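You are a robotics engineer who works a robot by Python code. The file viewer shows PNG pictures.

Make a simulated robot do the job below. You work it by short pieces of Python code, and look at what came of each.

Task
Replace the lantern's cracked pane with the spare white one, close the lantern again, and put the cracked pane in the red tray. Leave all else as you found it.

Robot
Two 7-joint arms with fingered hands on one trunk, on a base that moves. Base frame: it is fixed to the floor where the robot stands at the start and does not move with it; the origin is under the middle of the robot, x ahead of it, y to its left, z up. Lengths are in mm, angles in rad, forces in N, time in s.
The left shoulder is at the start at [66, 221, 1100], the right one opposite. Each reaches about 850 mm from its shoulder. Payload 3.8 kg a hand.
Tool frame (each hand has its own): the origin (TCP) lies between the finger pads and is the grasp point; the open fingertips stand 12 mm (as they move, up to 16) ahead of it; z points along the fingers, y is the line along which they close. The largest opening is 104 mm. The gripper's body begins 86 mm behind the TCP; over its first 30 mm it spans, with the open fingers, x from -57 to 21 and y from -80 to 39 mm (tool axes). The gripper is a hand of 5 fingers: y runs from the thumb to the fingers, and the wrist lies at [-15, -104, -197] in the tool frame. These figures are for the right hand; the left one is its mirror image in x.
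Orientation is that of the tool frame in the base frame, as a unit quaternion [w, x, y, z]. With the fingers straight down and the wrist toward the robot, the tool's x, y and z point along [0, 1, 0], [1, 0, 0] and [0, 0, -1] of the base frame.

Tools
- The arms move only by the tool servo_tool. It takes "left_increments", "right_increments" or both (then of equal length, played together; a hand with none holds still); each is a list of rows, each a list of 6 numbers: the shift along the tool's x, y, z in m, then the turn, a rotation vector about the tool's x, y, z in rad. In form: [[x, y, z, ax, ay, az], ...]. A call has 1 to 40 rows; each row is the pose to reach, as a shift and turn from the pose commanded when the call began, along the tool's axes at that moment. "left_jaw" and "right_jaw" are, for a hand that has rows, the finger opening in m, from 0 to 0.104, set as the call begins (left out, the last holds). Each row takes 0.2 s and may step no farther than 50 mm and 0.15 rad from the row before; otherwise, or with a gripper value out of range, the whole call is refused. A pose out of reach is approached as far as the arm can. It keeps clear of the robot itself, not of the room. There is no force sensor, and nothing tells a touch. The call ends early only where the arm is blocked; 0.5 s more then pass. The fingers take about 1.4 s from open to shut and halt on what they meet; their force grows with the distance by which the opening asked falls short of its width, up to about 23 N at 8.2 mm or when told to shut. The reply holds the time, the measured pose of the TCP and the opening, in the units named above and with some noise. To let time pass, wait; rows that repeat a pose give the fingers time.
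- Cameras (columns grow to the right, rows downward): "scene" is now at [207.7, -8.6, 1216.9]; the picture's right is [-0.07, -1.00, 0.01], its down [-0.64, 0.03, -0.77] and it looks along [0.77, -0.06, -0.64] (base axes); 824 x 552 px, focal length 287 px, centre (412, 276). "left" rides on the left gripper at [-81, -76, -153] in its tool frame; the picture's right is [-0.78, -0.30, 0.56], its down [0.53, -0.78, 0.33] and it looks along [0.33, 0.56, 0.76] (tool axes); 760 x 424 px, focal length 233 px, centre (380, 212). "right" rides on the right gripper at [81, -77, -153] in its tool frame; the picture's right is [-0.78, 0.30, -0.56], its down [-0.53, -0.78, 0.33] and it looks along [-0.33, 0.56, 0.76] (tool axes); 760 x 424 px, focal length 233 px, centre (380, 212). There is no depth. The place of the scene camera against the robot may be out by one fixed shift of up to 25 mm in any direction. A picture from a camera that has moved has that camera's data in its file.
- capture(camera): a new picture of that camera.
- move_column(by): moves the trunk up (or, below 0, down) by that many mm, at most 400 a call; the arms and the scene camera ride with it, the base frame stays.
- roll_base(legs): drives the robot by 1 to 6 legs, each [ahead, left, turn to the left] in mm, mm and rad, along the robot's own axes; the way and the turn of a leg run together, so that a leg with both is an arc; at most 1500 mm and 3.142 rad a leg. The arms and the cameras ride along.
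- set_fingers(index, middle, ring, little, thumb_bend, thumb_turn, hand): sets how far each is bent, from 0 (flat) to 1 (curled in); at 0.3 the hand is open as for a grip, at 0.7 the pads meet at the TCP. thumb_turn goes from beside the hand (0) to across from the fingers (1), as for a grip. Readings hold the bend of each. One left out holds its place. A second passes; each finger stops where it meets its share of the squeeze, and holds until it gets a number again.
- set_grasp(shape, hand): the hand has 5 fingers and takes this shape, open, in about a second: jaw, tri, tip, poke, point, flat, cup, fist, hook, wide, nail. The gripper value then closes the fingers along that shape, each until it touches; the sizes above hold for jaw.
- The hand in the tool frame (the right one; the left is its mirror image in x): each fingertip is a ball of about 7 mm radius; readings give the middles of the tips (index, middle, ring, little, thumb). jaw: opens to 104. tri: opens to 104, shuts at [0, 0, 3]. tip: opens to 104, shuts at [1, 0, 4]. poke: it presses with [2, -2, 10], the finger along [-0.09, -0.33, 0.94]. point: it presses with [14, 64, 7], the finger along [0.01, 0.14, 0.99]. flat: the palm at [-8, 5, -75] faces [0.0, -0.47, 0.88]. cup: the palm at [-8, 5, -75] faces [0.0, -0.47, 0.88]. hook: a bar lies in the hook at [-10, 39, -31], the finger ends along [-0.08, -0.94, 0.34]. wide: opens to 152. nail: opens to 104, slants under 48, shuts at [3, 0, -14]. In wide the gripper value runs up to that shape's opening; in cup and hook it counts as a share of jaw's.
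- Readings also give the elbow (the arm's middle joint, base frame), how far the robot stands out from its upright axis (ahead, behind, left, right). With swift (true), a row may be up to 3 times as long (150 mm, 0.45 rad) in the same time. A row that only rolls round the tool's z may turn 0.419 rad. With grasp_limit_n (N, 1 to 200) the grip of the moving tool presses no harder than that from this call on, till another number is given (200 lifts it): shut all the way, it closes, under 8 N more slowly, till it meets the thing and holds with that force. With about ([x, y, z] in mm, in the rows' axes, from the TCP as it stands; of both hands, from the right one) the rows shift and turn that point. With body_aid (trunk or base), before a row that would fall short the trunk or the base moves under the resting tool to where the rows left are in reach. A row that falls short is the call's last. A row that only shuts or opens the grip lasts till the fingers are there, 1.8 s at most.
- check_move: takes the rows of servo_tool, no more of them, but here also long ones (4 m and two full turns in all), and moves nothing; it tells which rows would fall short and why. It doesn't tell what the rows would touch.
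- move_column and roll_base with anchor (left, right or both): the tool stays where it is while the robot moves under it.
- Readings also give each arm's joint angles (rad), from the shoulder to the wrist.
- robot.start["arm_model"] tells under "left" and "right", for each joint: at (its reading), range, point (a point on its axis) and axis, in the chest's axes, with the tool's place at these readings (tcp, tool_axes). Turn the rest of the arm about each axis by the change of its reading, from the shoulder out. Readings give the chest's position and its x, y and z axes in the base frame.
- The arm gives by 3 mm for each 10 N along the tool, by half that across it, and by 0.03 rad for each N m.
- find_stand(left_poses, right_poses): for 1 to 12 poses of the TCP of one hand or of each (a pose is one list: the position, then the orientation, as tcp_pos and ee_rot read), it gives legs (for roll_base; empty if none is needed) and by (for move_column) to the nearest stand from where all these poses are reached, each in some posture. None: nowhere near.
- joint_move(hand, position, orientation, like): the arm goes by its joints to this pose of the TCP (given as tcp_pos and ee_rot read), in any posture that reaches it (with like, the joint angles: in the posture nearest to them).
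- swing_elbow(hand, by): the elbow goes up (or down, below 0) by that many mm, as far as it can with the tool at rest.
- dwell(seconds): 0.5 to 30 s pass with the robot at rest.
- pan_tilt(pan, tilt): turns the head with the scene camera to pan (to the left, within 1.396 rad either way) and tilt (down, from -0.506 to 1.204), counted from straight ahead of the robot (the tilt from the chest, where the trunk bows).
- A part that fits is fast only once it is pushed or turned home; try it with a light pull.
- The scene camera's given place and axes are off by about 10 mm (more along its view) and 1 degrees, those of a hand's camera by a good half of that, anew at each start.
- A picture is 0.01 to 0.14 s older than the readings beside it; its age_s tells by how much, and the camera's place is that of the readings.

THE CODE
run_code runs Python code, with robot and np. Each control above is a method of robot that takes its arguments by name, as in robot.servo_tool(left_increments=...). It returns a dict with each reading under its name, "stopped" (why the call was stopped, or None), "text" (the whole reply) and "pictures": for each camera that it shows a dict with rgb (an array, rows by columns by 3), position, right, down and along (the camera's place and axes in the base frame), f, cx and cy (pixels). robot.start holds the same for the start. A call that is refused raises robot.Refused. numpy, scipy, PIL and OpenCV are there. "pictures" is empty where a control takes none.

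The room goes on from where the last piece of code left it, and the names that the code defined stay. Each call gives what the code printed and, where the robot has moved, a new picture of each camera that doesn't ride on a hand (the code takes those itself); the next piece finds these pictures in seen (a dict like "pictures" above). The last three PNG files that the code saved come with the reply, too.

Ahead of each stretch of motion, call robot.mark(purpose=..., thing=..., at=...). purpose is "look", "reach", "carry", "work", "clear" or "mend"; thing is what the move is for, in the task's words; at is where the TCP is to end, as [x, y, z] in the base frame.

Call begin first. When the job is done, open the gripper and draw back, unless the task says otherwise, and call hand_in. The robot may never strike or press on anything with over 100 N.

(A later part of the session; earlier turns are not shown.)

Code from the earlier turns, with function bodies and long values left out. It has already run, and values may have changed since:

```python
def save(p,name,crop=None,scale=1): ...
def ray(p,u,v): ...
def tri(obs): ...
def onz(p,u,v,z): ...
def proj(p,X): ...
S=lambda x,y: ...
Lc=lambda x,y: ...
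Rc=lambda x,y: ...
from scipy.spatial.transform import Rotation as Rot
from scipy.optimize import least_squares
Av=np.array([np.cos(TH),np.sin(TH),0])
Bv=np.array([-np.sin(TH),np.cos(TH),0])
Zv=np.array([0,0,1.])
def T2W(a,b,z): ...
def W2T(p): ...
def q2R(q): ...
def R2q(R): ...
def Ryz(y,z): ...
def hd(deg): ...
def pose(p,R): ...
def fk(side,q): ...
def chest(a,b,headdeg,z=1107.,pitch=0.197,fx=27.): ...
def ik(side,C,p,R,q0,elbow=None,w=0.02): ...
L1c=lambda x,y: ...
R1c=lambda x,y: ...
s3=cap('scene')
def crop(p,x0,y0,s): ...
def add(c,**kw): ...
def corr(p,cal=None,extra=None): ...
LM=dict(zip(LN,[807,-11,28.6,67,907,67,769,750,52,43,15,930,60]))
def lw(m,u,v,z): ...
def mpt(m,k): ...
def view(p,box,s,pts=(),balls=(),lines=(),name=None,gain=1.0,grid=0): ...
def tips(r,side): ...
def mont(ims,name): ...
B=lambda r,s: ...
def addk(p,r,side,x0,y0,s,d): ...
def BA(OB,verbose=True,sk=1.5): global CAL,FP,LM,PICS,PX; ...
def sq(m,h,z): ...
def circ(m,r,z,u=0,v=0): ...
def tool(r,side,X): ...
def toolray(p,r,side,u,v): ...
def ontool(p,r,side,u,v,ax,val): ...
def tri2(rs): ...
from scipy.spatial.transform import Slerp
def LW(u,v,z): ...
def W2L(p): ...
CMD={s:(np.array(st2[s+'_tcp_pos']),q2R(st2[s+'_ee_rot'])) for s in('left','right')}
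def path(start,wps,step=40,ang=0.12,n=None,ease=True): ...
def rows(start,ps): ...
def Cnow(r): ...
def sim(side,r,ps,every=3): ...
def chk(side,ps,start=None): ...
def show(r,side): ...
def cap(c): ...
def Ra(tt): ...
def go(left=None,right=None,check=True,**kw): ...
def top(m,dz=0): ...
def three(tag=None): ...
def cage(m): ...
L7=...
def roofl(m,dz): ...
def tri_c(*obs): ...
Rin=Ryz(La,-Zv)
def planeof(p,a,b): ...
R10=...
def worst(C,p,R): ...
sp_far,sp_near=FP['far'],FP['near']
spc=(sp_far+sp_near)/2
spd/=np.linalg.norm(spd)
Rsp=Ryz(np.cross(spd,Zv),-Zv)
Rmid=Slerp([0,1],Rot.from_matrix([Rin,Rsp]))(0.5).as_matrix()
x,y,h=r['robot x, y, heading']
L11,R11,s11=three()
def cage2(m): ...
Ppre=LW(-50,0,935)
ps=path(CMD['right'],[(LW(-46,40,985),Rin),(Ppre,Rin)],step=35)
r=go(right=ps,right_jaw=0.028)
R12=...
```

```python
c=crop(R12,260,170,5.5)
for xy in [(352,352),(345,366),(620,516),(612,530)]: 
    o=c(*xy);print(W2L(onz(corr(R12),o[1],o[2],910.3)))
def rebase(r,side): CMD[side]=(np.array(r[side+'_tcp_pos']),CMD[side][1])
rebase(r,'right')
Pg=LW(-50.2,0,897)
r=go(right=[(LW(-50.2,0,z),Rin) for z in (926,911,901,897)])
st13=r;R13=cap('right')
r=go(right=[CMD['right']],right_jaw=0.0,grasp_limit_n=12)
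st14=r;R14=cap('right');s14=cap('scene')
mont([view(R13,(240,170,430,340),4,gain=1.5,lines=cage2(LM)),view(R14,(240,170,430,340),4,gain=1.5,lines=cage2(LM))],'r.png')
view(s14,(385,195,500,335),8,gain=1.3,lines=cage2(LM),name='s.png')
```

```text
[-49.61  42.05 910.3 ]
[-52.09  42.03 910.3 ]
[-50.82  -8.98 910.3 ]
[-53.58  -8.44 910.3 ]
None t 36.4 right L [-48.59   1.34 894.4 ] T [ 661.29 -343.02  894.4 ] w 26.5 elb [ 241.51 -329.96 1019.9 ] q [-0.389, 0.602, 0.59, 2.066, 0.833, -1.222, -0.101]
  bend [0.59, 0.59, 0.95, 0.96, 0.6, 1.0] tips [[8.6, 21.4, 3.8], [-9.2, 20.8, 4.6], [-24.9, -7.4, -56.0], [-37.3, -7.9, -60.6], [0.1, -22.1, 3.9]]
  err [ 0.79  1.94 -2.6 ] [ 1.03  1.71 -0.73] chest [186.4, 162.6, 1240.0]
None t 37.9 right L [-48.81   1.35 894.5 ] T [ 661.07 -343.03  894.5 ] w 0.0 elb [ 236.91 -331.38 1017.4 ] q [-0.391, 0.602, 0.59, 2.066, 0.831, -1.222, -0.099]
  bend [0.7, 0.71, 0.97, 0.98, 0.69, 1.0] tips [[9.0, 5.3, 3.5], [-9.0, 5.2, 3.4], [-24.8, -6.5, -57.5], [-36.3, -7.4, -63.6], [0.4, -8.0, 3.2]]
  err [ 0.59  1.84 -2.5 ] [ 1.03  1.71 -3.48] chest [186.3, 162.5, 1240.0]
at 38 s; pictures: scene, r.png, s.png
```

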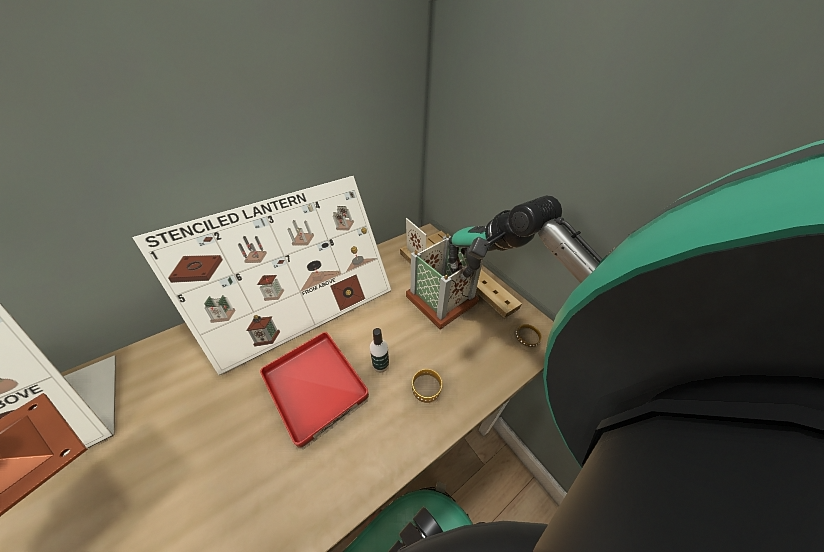

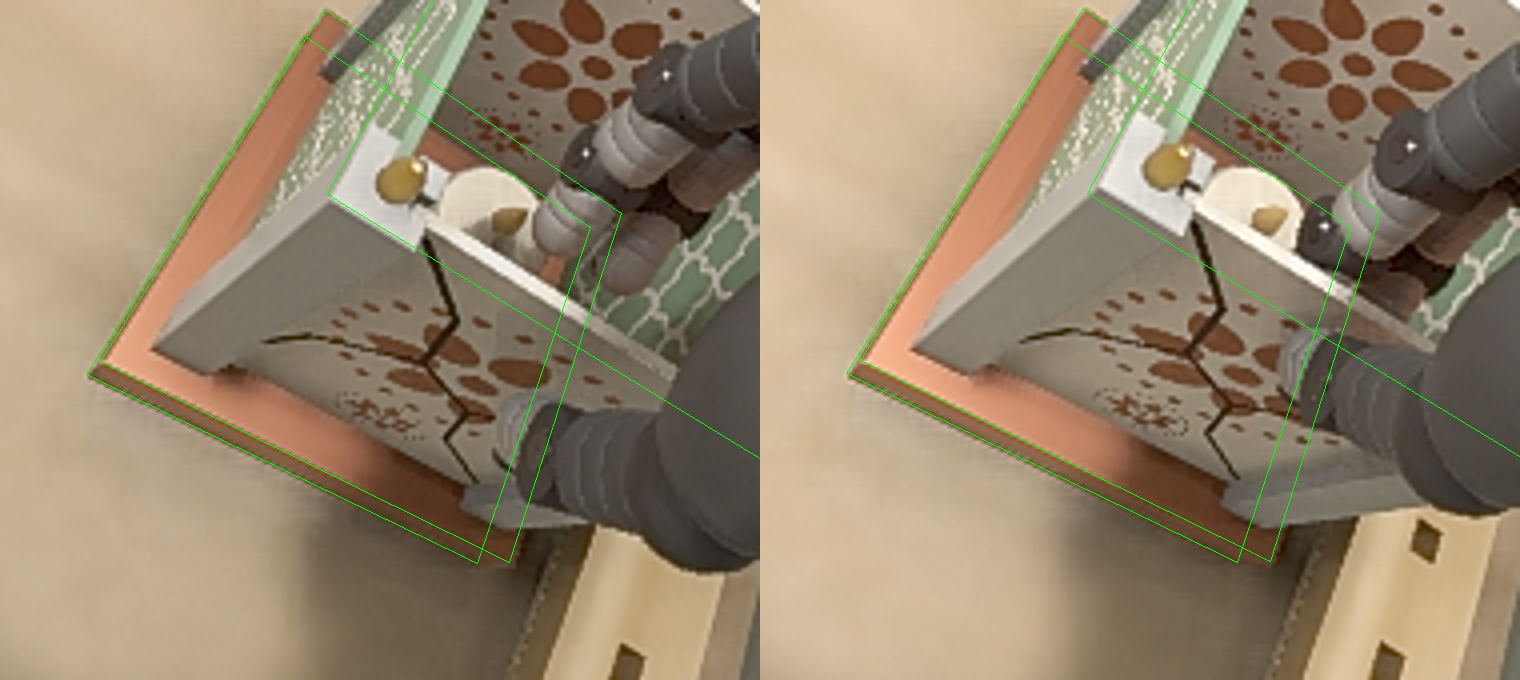

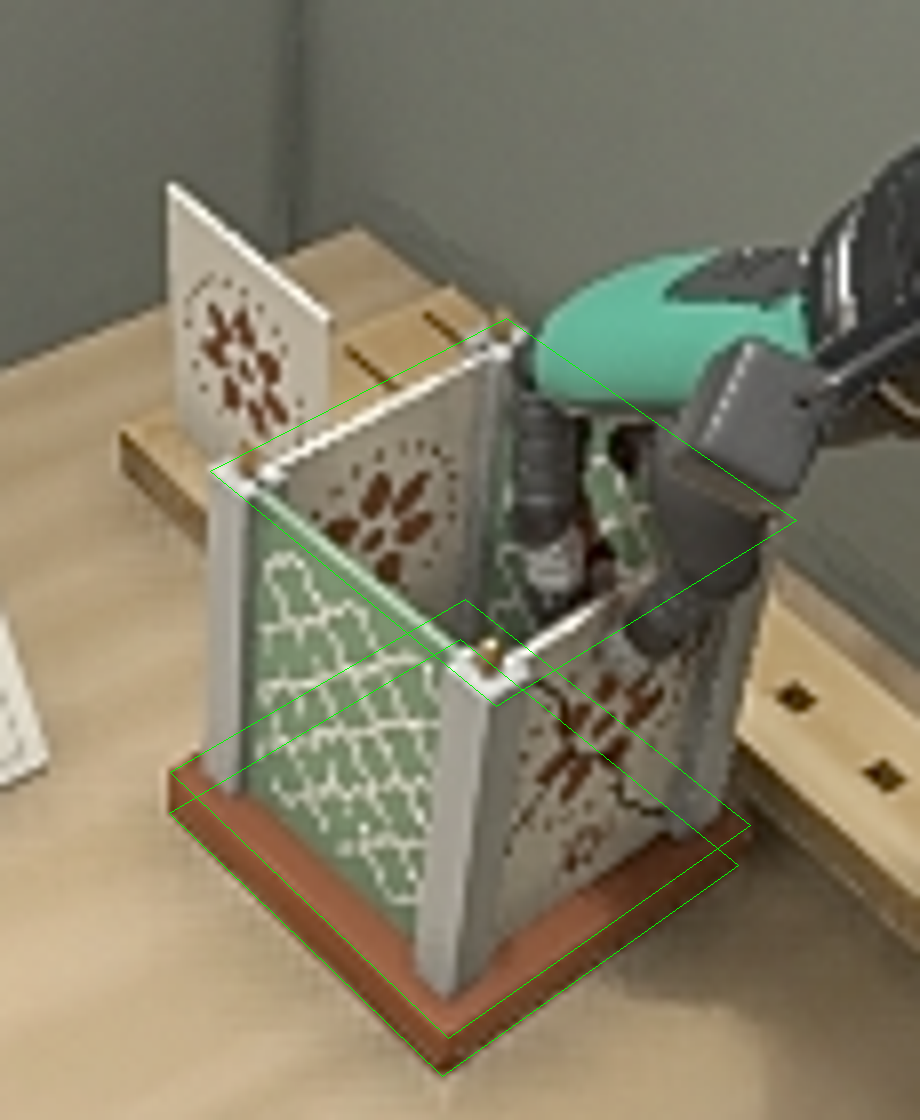

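```python
rebase(r,'right')
robot.mark(purpose='work',thing='cracked pane',at=[float(v) for v in LW(-50.8,0.8,1040)])
r=go(right=[(LW(u,0.8,z),Rin) for u,z in [(-50.4,897),(-50.8,904),(-50.8,915),(-50.8,930),(-50.8,945),(-50.8,955)]])
st15=r;R15=cap('right');s15=cap('scene')
view(R15,(240,170,460,380),5.5,gain=1.5,lines=cage2(LM),name='r.png')
view(s15,(385,195,500,335),8,gain=1.3,lines=cage2(LM),name='s.png')
```

```text
None t 39.6 right L [-50.58   0.58 955.7 ] T [ 659.36 -343.89  955.7 ] w 0.0 elb [ 250.08 -345.41 1032.5 ] q [-0.36, 0.67, 0.684, 2.149, 0.906, -1.368, -0.038]
  bend [0.7, 0.71, 1.0, 1.0, 0.69, 1.0] tips [[8.8, 4.1, 4.2], [-9.0, 5.5, 2.7], [-25.5, -4.6, -64.4], [-37.4, -5.0, -69.3], [0.4, -8.0, 3.2]]
  err [ 0.3  -0.09  0.7 ] [ 1.71 -1.03 -3.48] chest [186.4, 162.6, 1240.0]
at 40 s; pictures: scene, r.png, s.png
```

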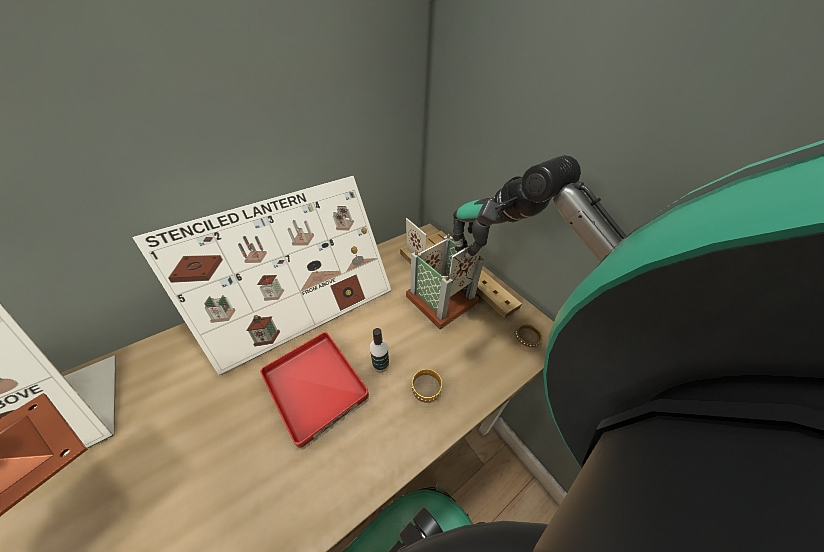

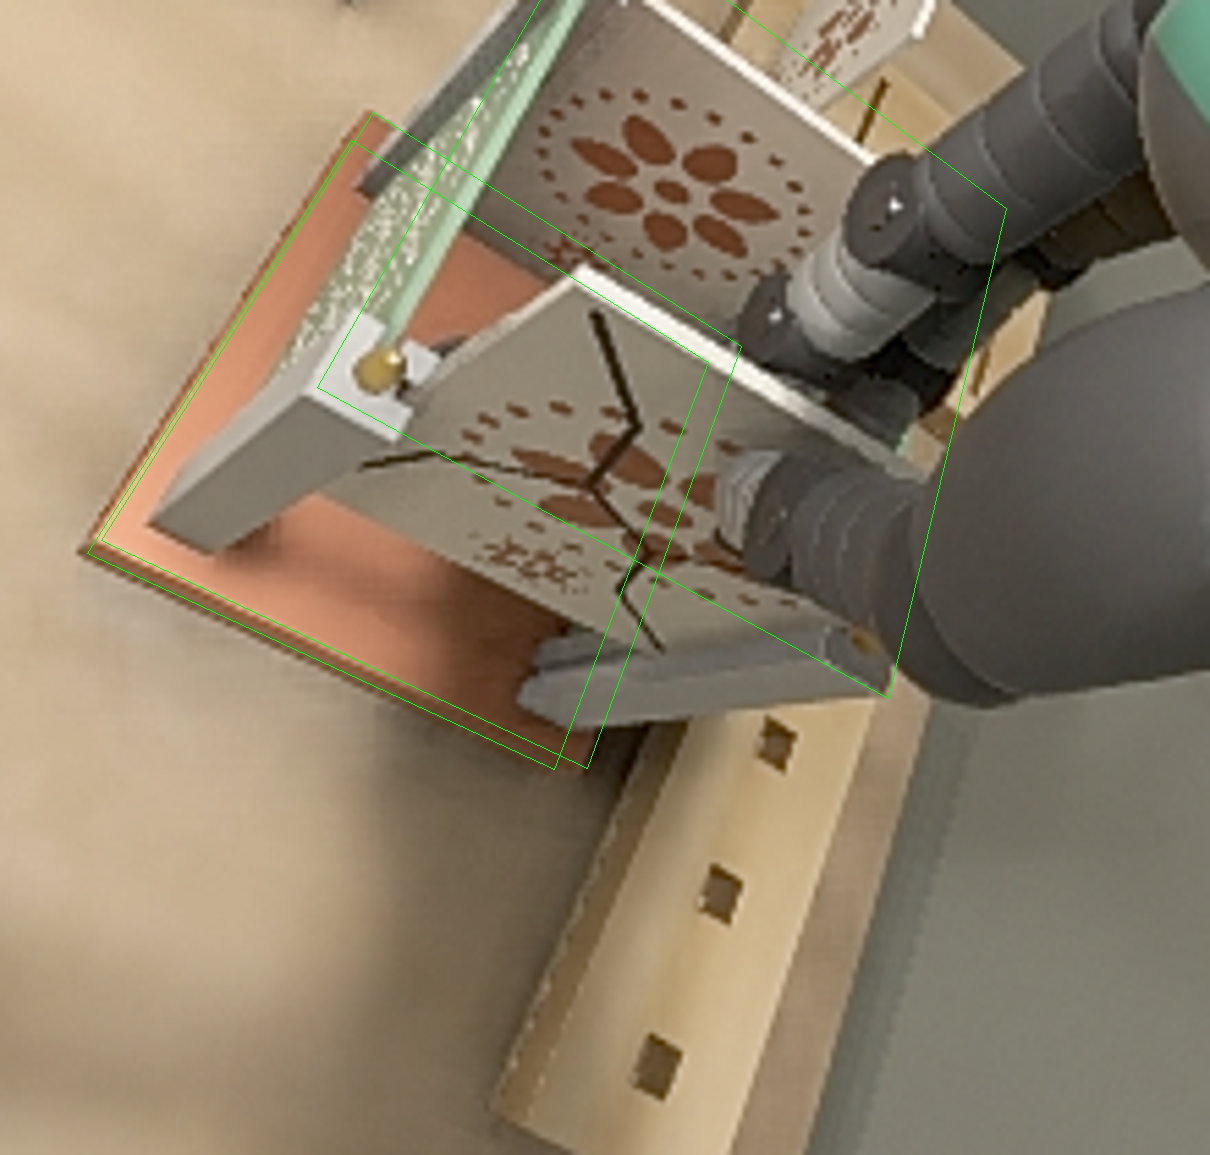

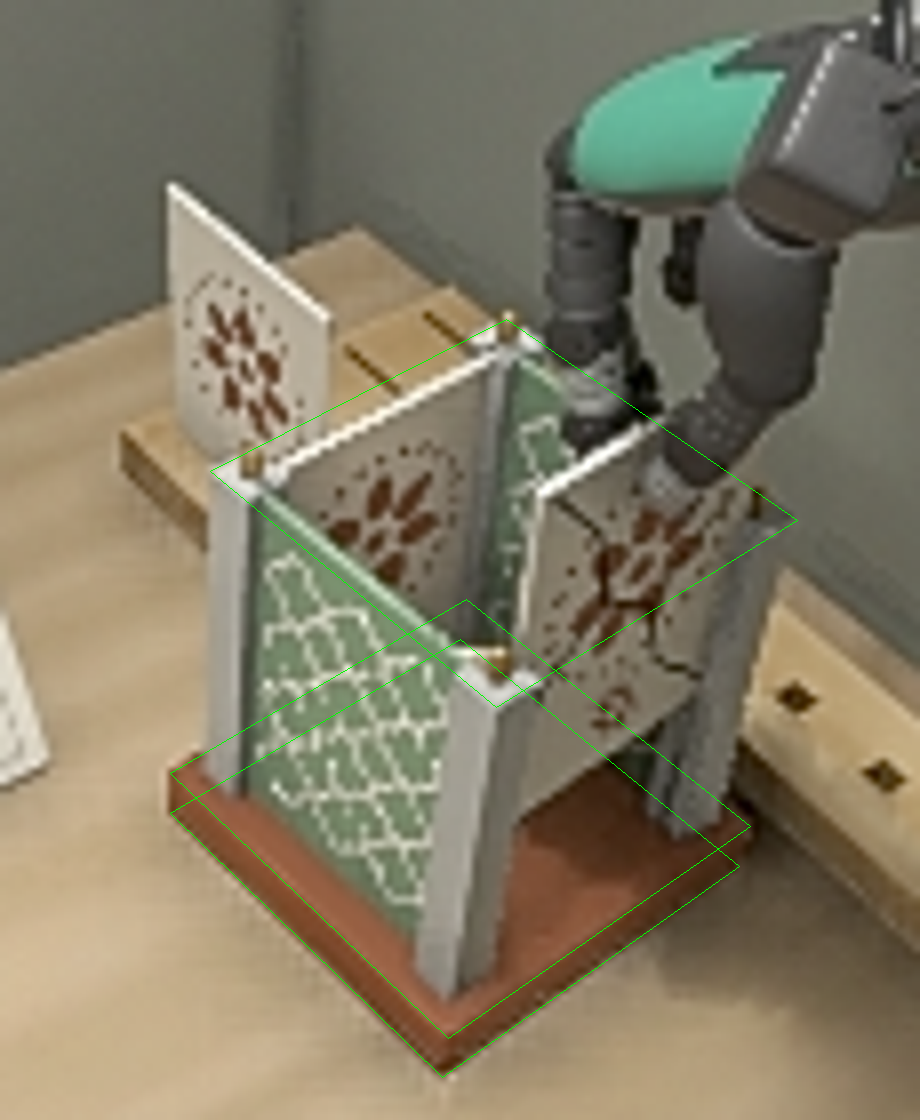

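```python
r=go(right=[(LW(-50.8,0.8,z),Rin) for z in (968,988,1008,1025,1037,1042)])
st16=r;R16=cap('right');s16=cap('scene')
view(R16,(270,190,450,360),7,gain=1.5,lines=cage2(LM),name='r.png')
view(s16,(385,160,510,335),7,gain=1.3,lines=cage2(LM),name='s.png')
view(R15,(270,190,450,360),7,gain=1.5,name='r15.png')
```

```text
None t 41.1 right L [ -51.72    1.19 1044.4 ] T [ 658.17 -343.36 1044.4 ] w 0.0 elb [ 285.61 -372.81 1052.9 ] q [-0.253, 0.81, 0.789, 2.19, 1.038, -1.574, 0.056]
  bend [0.7, 0.71, 1.0, 1.0, 0.69, 1.0] tips [[8.8, 4.1, 4.2], [-9.0, 5.5, 2.7], [-25.5, -4.6, -64.4], [-37.4, -5.0, -69.3], [0.4, -8.0, 3.2]]
  err [-1.   -0.09  2.4 ] [ 0.    0.   -3.48] chest [186.5, 162.6, 1240.0]
at 41 s; pictures: scene, r.png, s.png, r15.png
```

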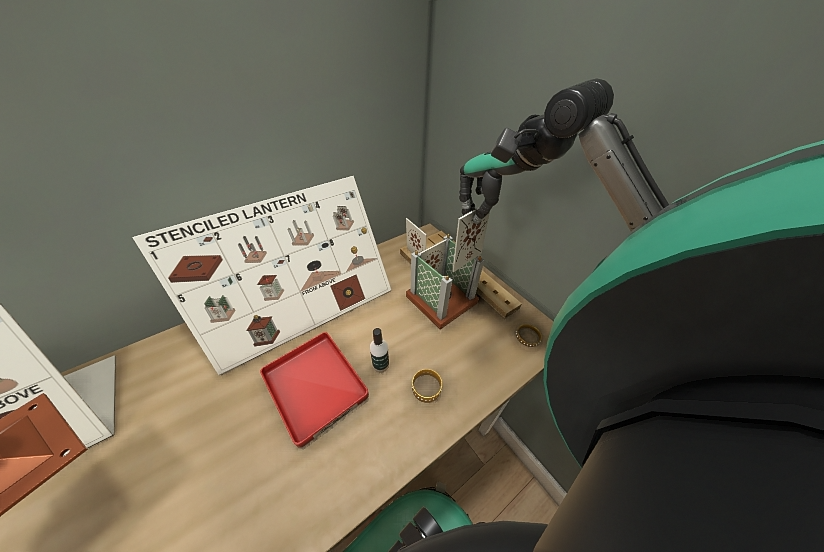

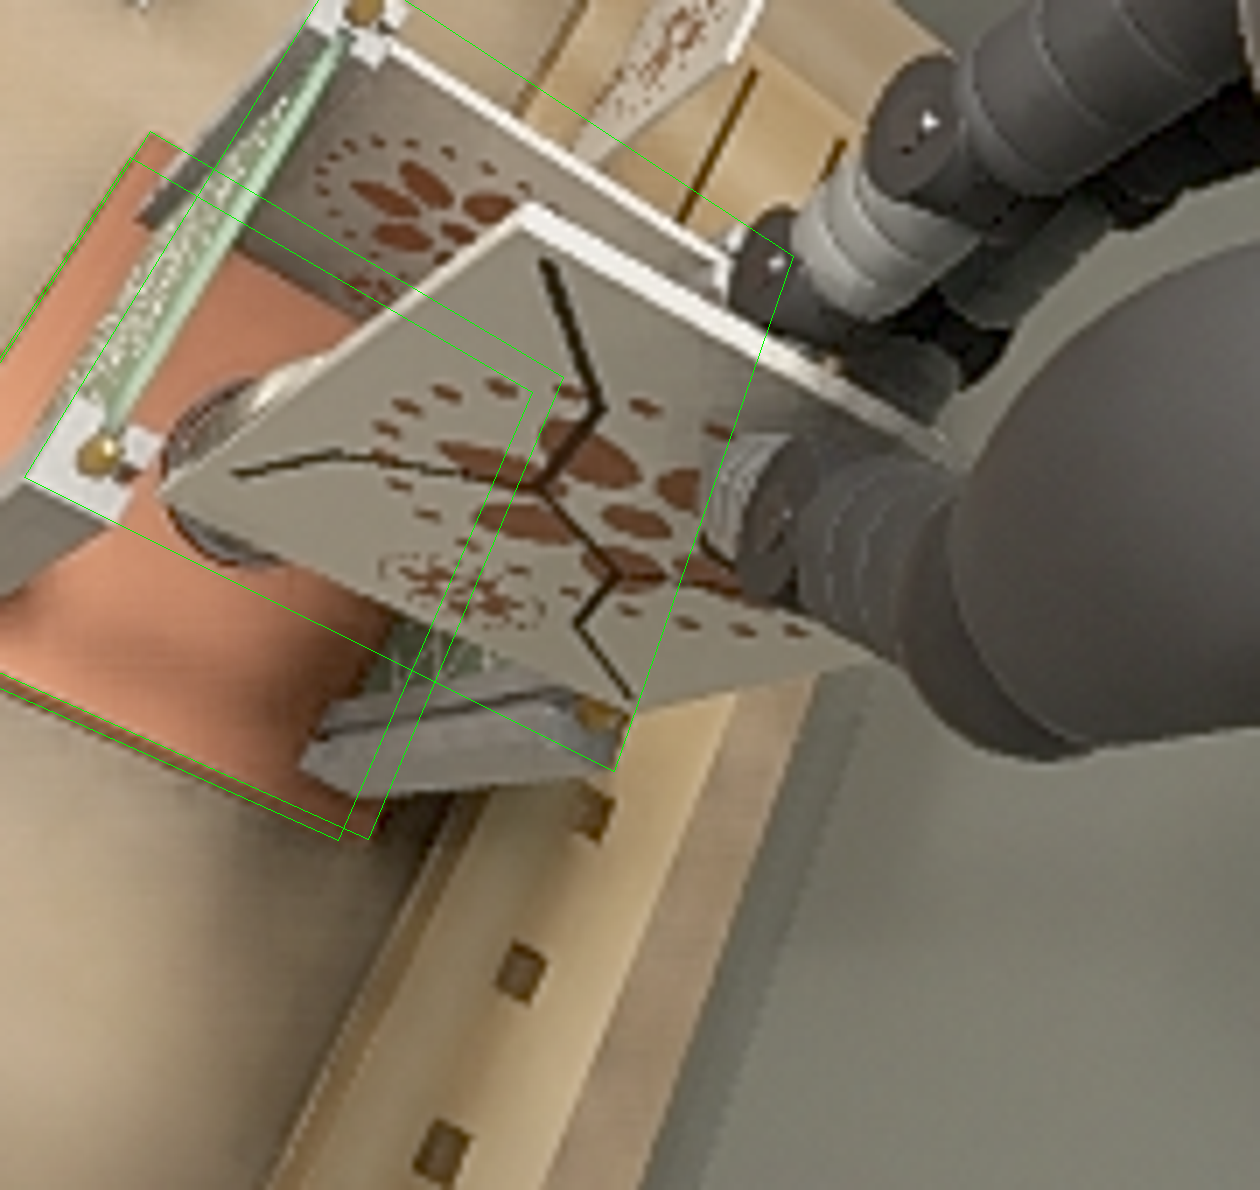

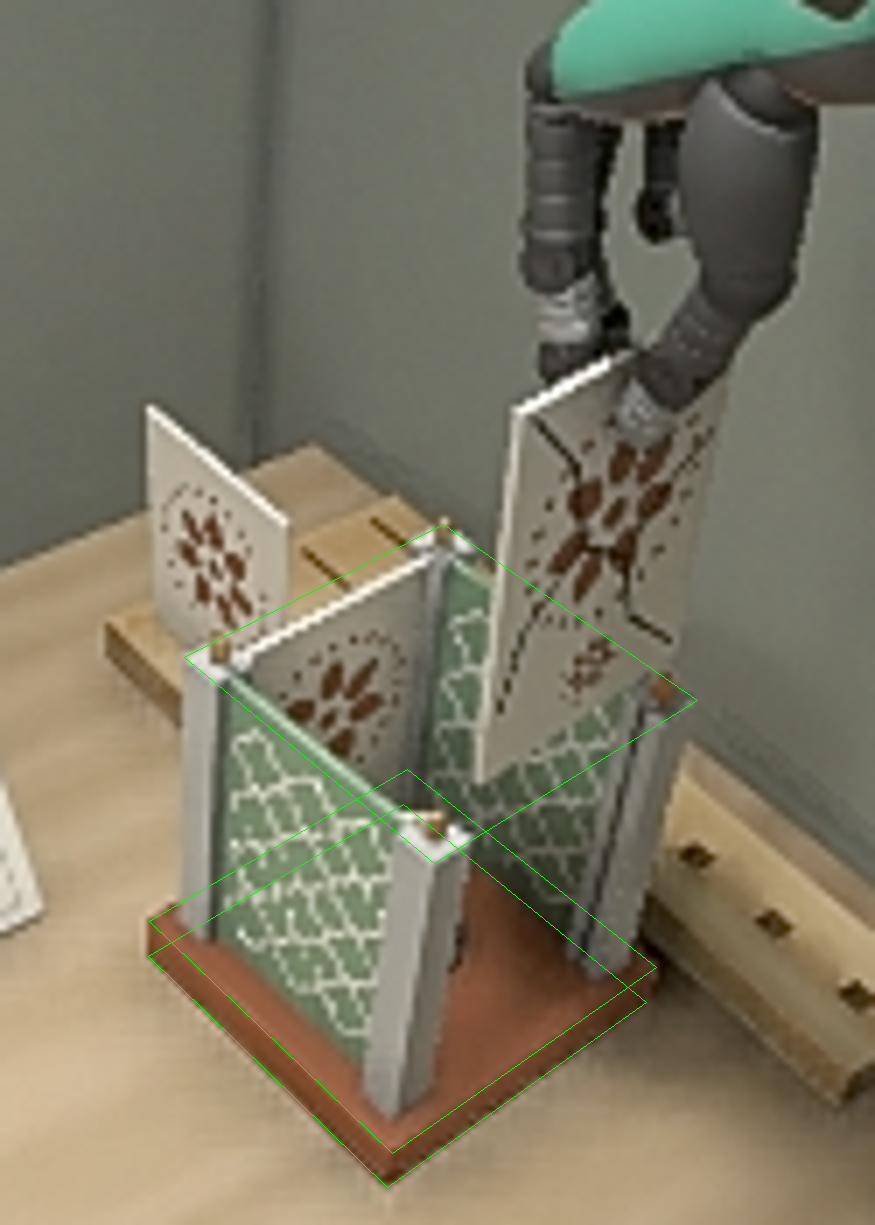

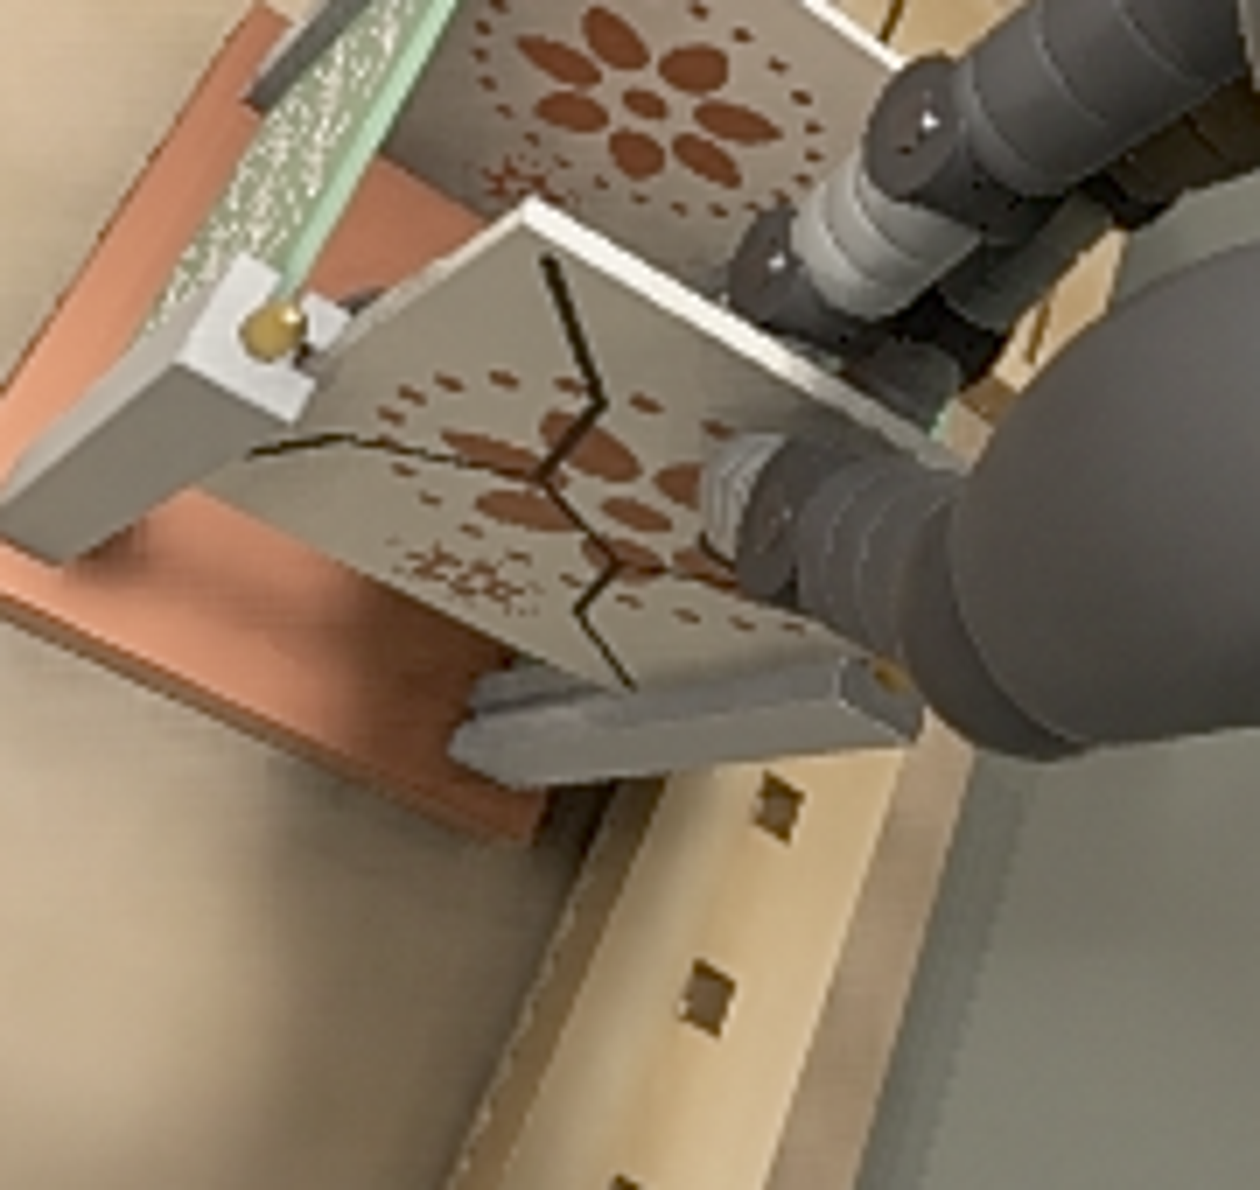

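```python
def rayT(o,r,side='right'): return toolray(o[0],r,side,o[1],o[2])
def fitpane(obs,r,W=None,H=None,x0=None):
    """obs: list of (cornerkey,(p,u,v)); corner=(sx,sy,sz) in half sizes; pose in tool frame (x across, y normal, z down)"""
    Rt=q2R(r['right_ee_rot']);pt=np.array(r['right_tcp_pos'])
    def pts(x):
        w=W or x[6];h=H or x[7];Rp=Rot.from_rotvec(x[3:6]/100).as_matrix()
        return lambda k:x[:3]+Rp@np.array([k[0]*w/2,k[1]*1.5,k[2]*h])
    def f(x):
        g=pts(x);res=[(proj(corr(o[0]),pt+Rt@g(k))-o[1:3])/(0.3 if o[0]['cam']!='scene' else 0.7) for k,o in obs]
        return np.concatenate([np.ravel(res),[(x[6]-91)/5,(x[7]-129)/5]])
    s=least_squares(f,np.array([0,0,-15,0,0,0,91,129.]));sd=np.sqrt(np.diag(np.linalg.inv(s.jac.T@s.jac)))
    print('pane fit',s.x,'sd',sd,'res',s.fun.round(1));return s.x,pts(s.x)
a=crop(R16,270,190,7);b=crop(s16,385,160,7)
xp,gp=fitpane([((1,-1,0),a(524,226)),((1,1,0),a(530,200)),((1,-1,1),a(165,497)),((-1,-1,1),a(636,713)),((1,-1,0),b(521,417)),((1,-1,1),b(485,785))],st16)
print([gp(k) for k in [(1,0,1),(-1,0,1),(1,0,0),(-1,0,0)]])
print('bottle',W2T(tri_c((R10,347/2,478/2),(s3,328,362.5))[0]))
Ta=hd(28.0);Tc=T2W(678,15.5,0)
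def Rt(deg): t=np.radians(deg);return Ryz(Ta*np.cos(t)+Zv*np.sin(t),Ta*np.sin(t)-Zv*np.cos(t))
bot=gp((0,-1,1));Rtr=Rt(55)
Ptr=Tc+Ta*70+Zv*765-Rtr@bot;print(W2T(Ptr))
ps=path(CMD['right'],[(LW(-60,75,1047),Rt(3)),(T2W(660,-70,1000),Rt(24)),(Ptr+[0,0,50],Rt(51)),(Ptr+[0,0,6],Rtr)],step=38)+[(Ptr,Rtr)]
sim('right',r,ps,3);print(len(ps),chk('right',ps))
print([W2T(p+R@gp((-1,-1,1))).round().tolist() for p,R in ps])
```

```text
pane fit [ -2.37   2.62 -12.53   3.37  -1.88  -4.12  88.35 125.17] sd [0.83 1.17 2.08 1.04 0.56 0.56 0.89 2.75] res [-0.9 -0.4  1.   0.2 -0.   0.2  0.1 -0.   0.8  0.3 -0.7  0.2 -0.5 -0.8]
[array([ 39.33,  -3.37, 113.35]), array([-48.93,   0.3 , 111.75]), array([ 41.77,   0.79, -11.73]), array([-46.5 ,   4.46, -13.33])]
bottle [ 643.62 -117.12  885.12]
[657.33  19.11 832.02]
0 0.0 [-0.26, 0.79, 0.77, 2.26, 1.02, -1.58, 0.1] tcp [ 654. -325. 1044.] elb [ 281. -370. 1050.] wr [ 548. -346. 1240.]
3 7.6 [-0.23, 0.7, 0.55, 2.51, 0.81, -1.55, 0.32] tcp [ 646. -221. 1044.] elb [ 284. -349. 1027.] wr [ 526. -250. 1227.]
6 36.4 [0.02, -0.14, 0.12, 2.51, -0.0, -1.59, -0.16] tcp [ 657. -115. 1019.] elb [ 313. -105.  948.] wr [ 542. -143. 1181.]
9 3.0 [-0.49, 0.02, -0.31, 2.51, -0.5, -0.79, 0.34] tcp [659. -30. 971.] elb [ 170. -157.  974.] wr [ 467.  -55. 1076.]
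12 0.0 [-0.69, -0.4, -0.18, 2.04, -0.4, 0.21, -0.03] tcp [657.  19. 877.] elb [ 128.  -43. 1022.] wr [439.  -9. 918.]
15 0.0 [-0.61, -0.4, -0.09, 1.83, -0.36, 0.42, -0.04] tcp [657.  19. 832.] elb [ 146.  -44. 1009.] wr [437.  -9. 860.]
16 right hand would fall short: row 4, 5, 6, 7, 8, 9, 10, 11, 12, 13, 14, 15, 16 (row 4: joint 4 at its end (1 is at the shoulder); short by 13.0 mm and 0.017 rad; another posture of the arm reaches the last pose; with body_aid the robot looks for a place from which the rows are in reach)
[[658.0, -374.0, 933.0], [654.0, -339.0, 935.0], [655.0, -305.0, 935.0], [663.0, -269.0, 933.0], [673.0, -232.0, 928.0], [684.0, -196.0, 921.0], [694.0, -162.0, 912.0], [703.0, -131.0, 903.0], [712.0, -104.0, 893.0], [722.0, -75.0, 876.0], [731.0, -49.0, 854.0], [740.0, -30.0, 830.0], [747.0, -25.0, 806.0], [750.0, -24.0, 784.0], [751.0, -24.0, 773.0], [751.0, -24.0, 767.0]]
at 41 s; pictures: scene
```

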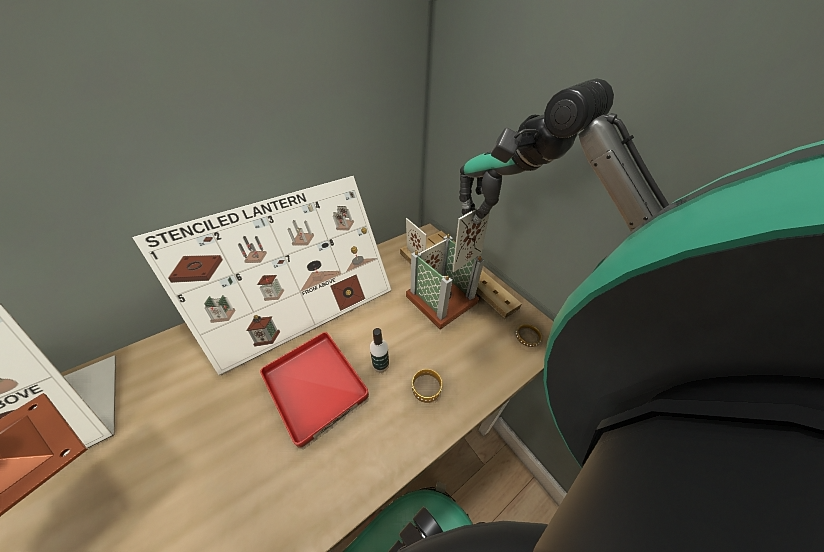

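```python
Rz=lambda d:Rot.from_euler('z',d,degrees=True).as_matrix()
ps=path(CMD['right'],[(T2W(690,-250,1050),Rin),(T2W(722,-110,1035),Rt(4)),(T2W(705,-5,970),Rt(20)),(Ptr+[0,0,45]+Ta*8,Rt(46)),(Ptr+[0,0,5],Rtr)],step=40)+[(Ptr,Rtr)]
sim('right',r,ps,3);print(len(ps),chk('right',ps))
print([W2T(p+R@gp((-1,-1,1))).round().tolist() for p,R in ps])
```

```text
0 0.0 [-0.23, 0.83, 0.73, 2.21, 1.02, -1.57, 0.12] tcp [ 666. -326. 1045.] elb [ 291. -377. 1057.] wr [ 562. -347. 1242.]
3 0.0 [-0.0, 0.98, 0.32, 2.3, 0.91, -1.54, 0.46] tcp [ 696. -228. 1050.] elb [ 342. -390. 1082.] wr [ 591. -249. 1246.]
6 0.0 [0.37, 0.86, -0.19, 2.31, 0.64, -1.62, 0.67] tcp [ 720. -126. 1038.] elb [ 408. -352. 1061.] wr [ 605. -148. 1229.]
9 0.0 [0.36, 0.68, -0.57, 2.36, 0.12, -1.51, 0.86] tcp [716. -27. 995.] elb [ 410. -307. 1020.] wr [ 565.  -51. 1159.]
12 0.0 [0.13, 0.69, -0.82, 2.33, -0.54, -1.24, 1.16] tcp [686.   8. 934.] elb [ 352. -311. 1002.] wr [ 496.  -19. 1050.]
15 0.0 [0.02, 0.66, -1.03, 2.03, -1.26, -1.13, 1.68] tcp [663.  20. 867.] elb [ 321. -303.  992.] wr [447.  -8. 919.]
18 0.0 [0.03, 0.62, -1.1, 1.83, -1.49, -1.17, 1.91] tcp [657.  19. 832.] elb [ 321. -291.  984.] wr [437.  -9. 860.]
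19 every row is in reach
[[667.0, -375.0, 933.0], [678.0, -342.0, 937.0], [688.0, -310.0, 938.0], [699.0, -277.0, 938.0], [711.0, -242.0, 936.0], [721.0, -208.0, 932.0], [729.0, -175.0, 927.0], [736.0, -144.0, 920.0], [743.0, -108.0, 905.0], [746.0, -74.0, 886.0], [745.0, -53.0, 867.0], [745.0, -45.0, 852.0], [745.0, -38.0, 837.0], [745.0, -31.0, 822.0], [746.0, -26.0, 807.0], [749.0, -24.0, 792.0], [750.0, -24.0, 778.0], [751.0, -24.0, 772.0], [751.0, -24.0, 767.0]]
at 41 s; pictures: scene
```

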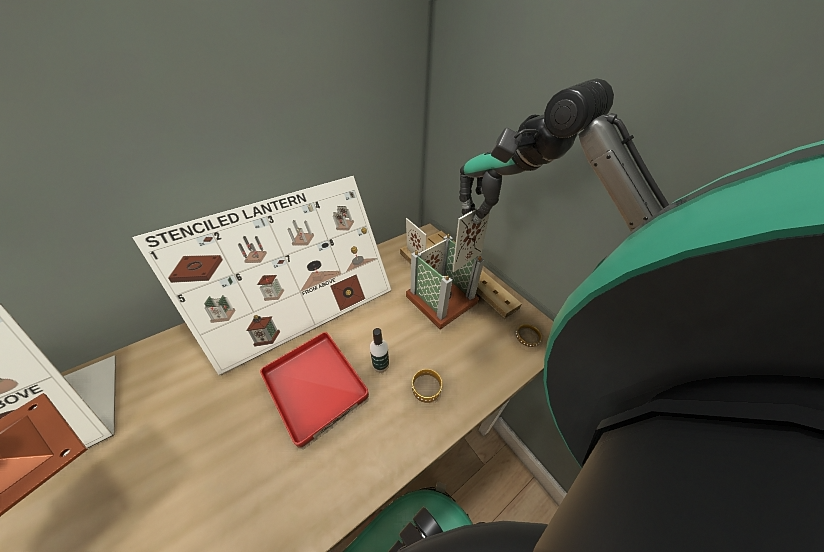

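```python
robot.mark(purpose='carry',thing='cracked pane',at=[float(v) for v in Ptr])
r=go(right=ps)
if r:
    st17=r;R17=cap('right');s17=cap('scene');L17=cap('left')
    save(R17,'r.png',scale=2);view(s17,(230,310,450,500),5.5,gain=1.3,name='s.png');save(L17,'l.png',scale=2)
```

```text
None t 45.3 right L [-29.4  363.68 832.4 ] T [658.73  19.81 832.4 ] w 0.0 elb [ 325.4  -292.26  982.  ] q [0.056, 0.625, -1.122, 1.838, -1.464, -1.189, 1.908]
  bend [0.71, 0.71, 1.0, 1.0, 0.7, 1.0] tips [[8.3, 4.0, 3.9], [-9.3, 4.7, 2.2], [-24.8, -5.1, -65.2], [-37.0, -5.6, -71.1], [-0.6, -9.1, 2.8]]
  err [0.98 1.22 0.38] [-0.93  2.42  0.66] chest [186.4, 162.7, 1240.3]
at 45 s; pictures: scene, r.png, s.png, l.png
```

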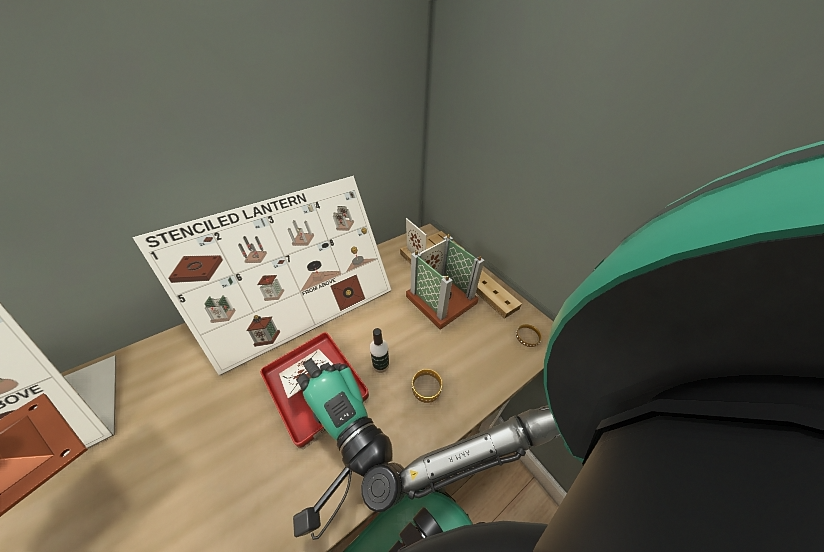

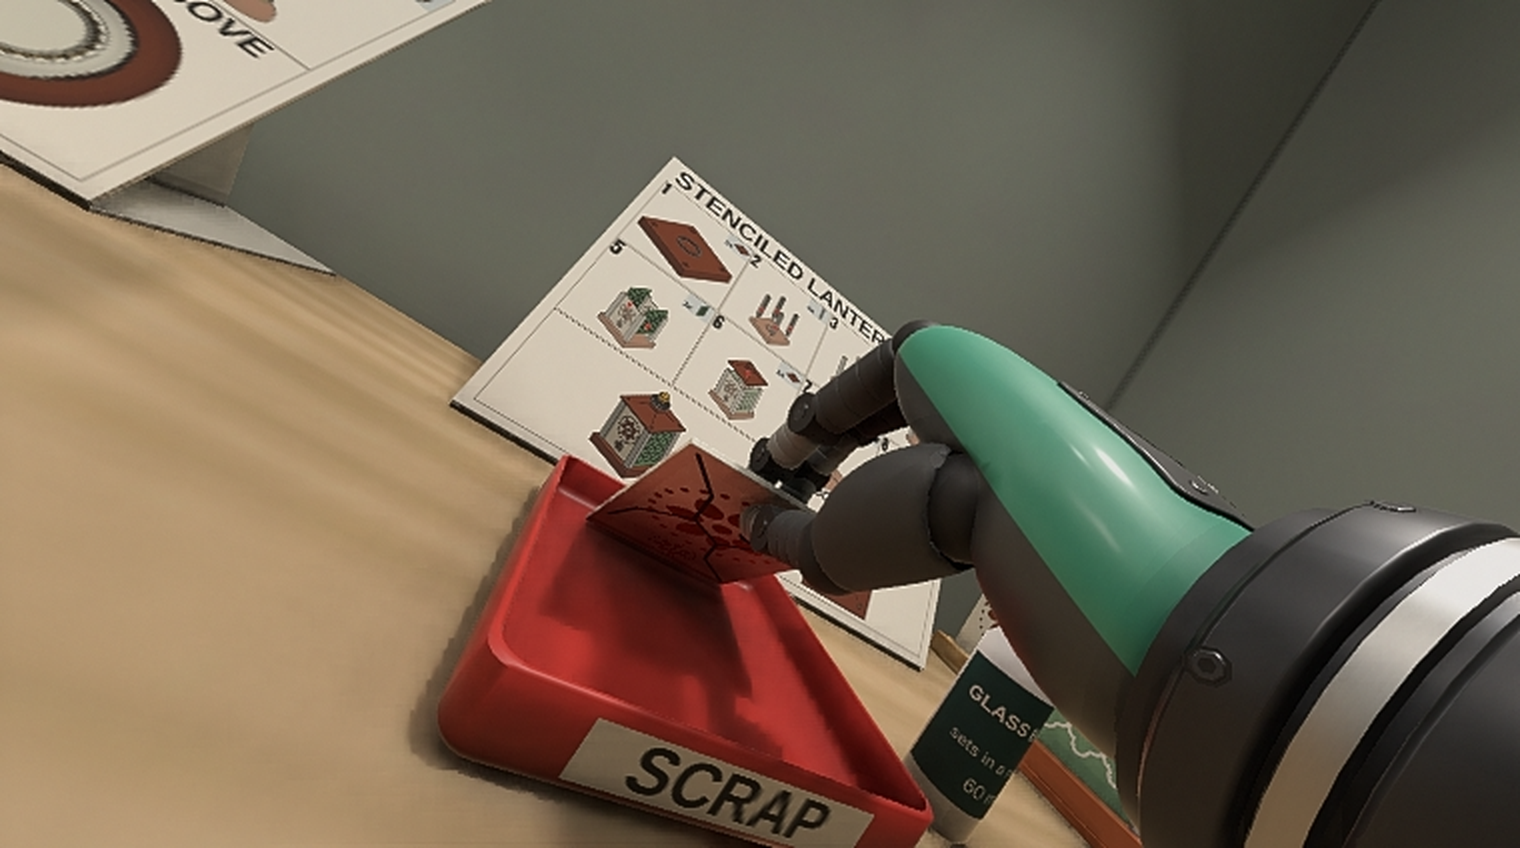

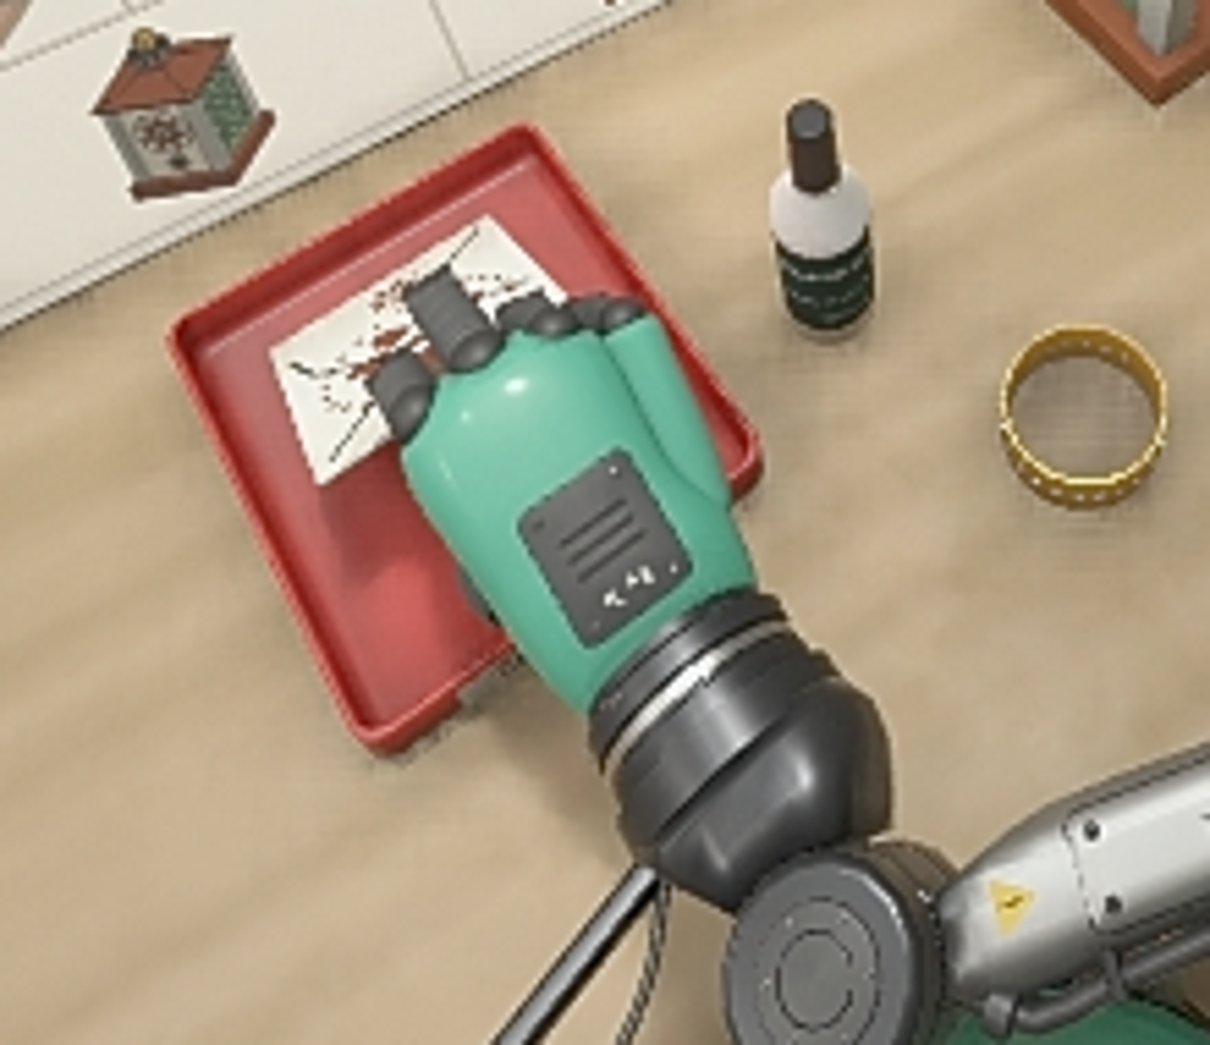

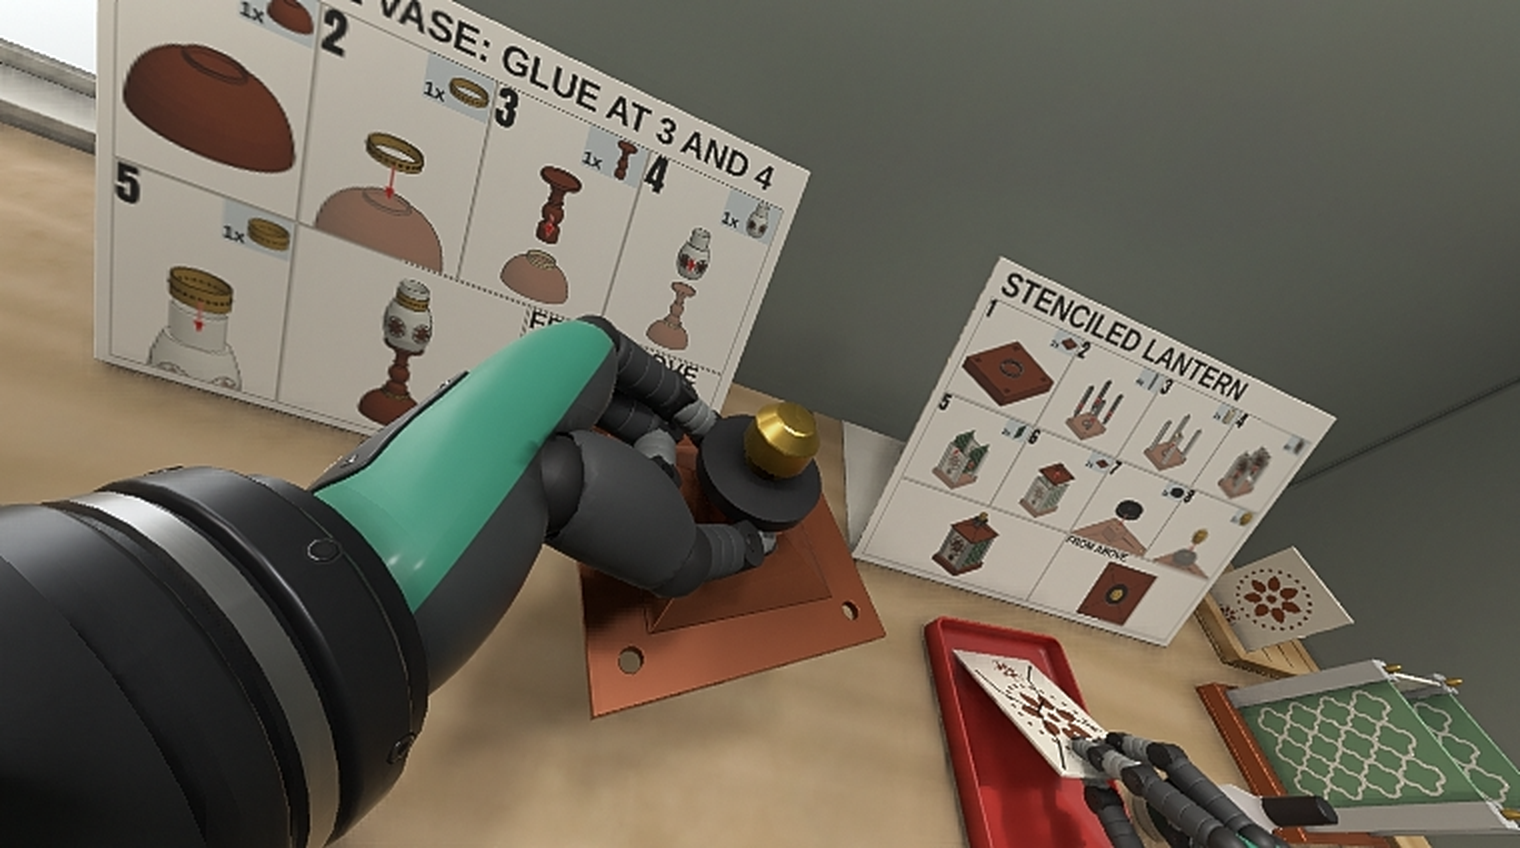

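```python
Pout=Ptr-Ta*18-Zv*9
robot.mark(purpose='clear',thing='cracked pane',at=[float(v) for v in Pout])
ps=[(Ptr,Rtr),(Ptr-Zv*1,Rtr),(Ptr-Zv*4+Ta*1,Rtr),(Ptr-Zv*7+Ta*2,Rtr),(Ptr-Zv*10+Ta*2,Rtr),(Ptr-Zv*11,Rtr),(Ptr-Zv*11-Ta*5,Rtr),(Ptr-Zv*10-Ta*11,Rtr),(Pout,Rtr)]
r=go(right=ps,right_jaw=0.088)
if r:
    st18=r;R18=cap('right');s18=cap('scene');L18=cap('left')
    view(R18,(200,150,520,424),4,gain=1.5,name='r.png');view(s18,(230,310,450,500),5,gain=1.3,name='s.png');view(L18,(440,260,760,424),4.5,gain=1.3,name='l.png')
```

```text
None t 49.2 right L [-47.81 364.39 825.2 ] T [640.3   19.42 825.2 ] w 89.3 elb [ 316.87 -290.24  984.8 ] q [0.024, 0.623, -1.141, 1.831, -1.504, -1.216, 1.927]
  bend [0.36, 0.36, 0.95, 0.96, 0.35, 0.98] tips [[9.8, 50.9, 3.7], [-9.4, 50.8, 3.9], [-25.3, -7.9, -55.8], [-35.6, -7.4, -61.2], [0.0, -51.7, 2.9]]
  err [0.27 1.68 2.18] [-3.36  1.81 -0.61] chest [186.4, 162.7, 1240.3]
at 49 s; pictures: scene, r.png, s.png, l.png
```

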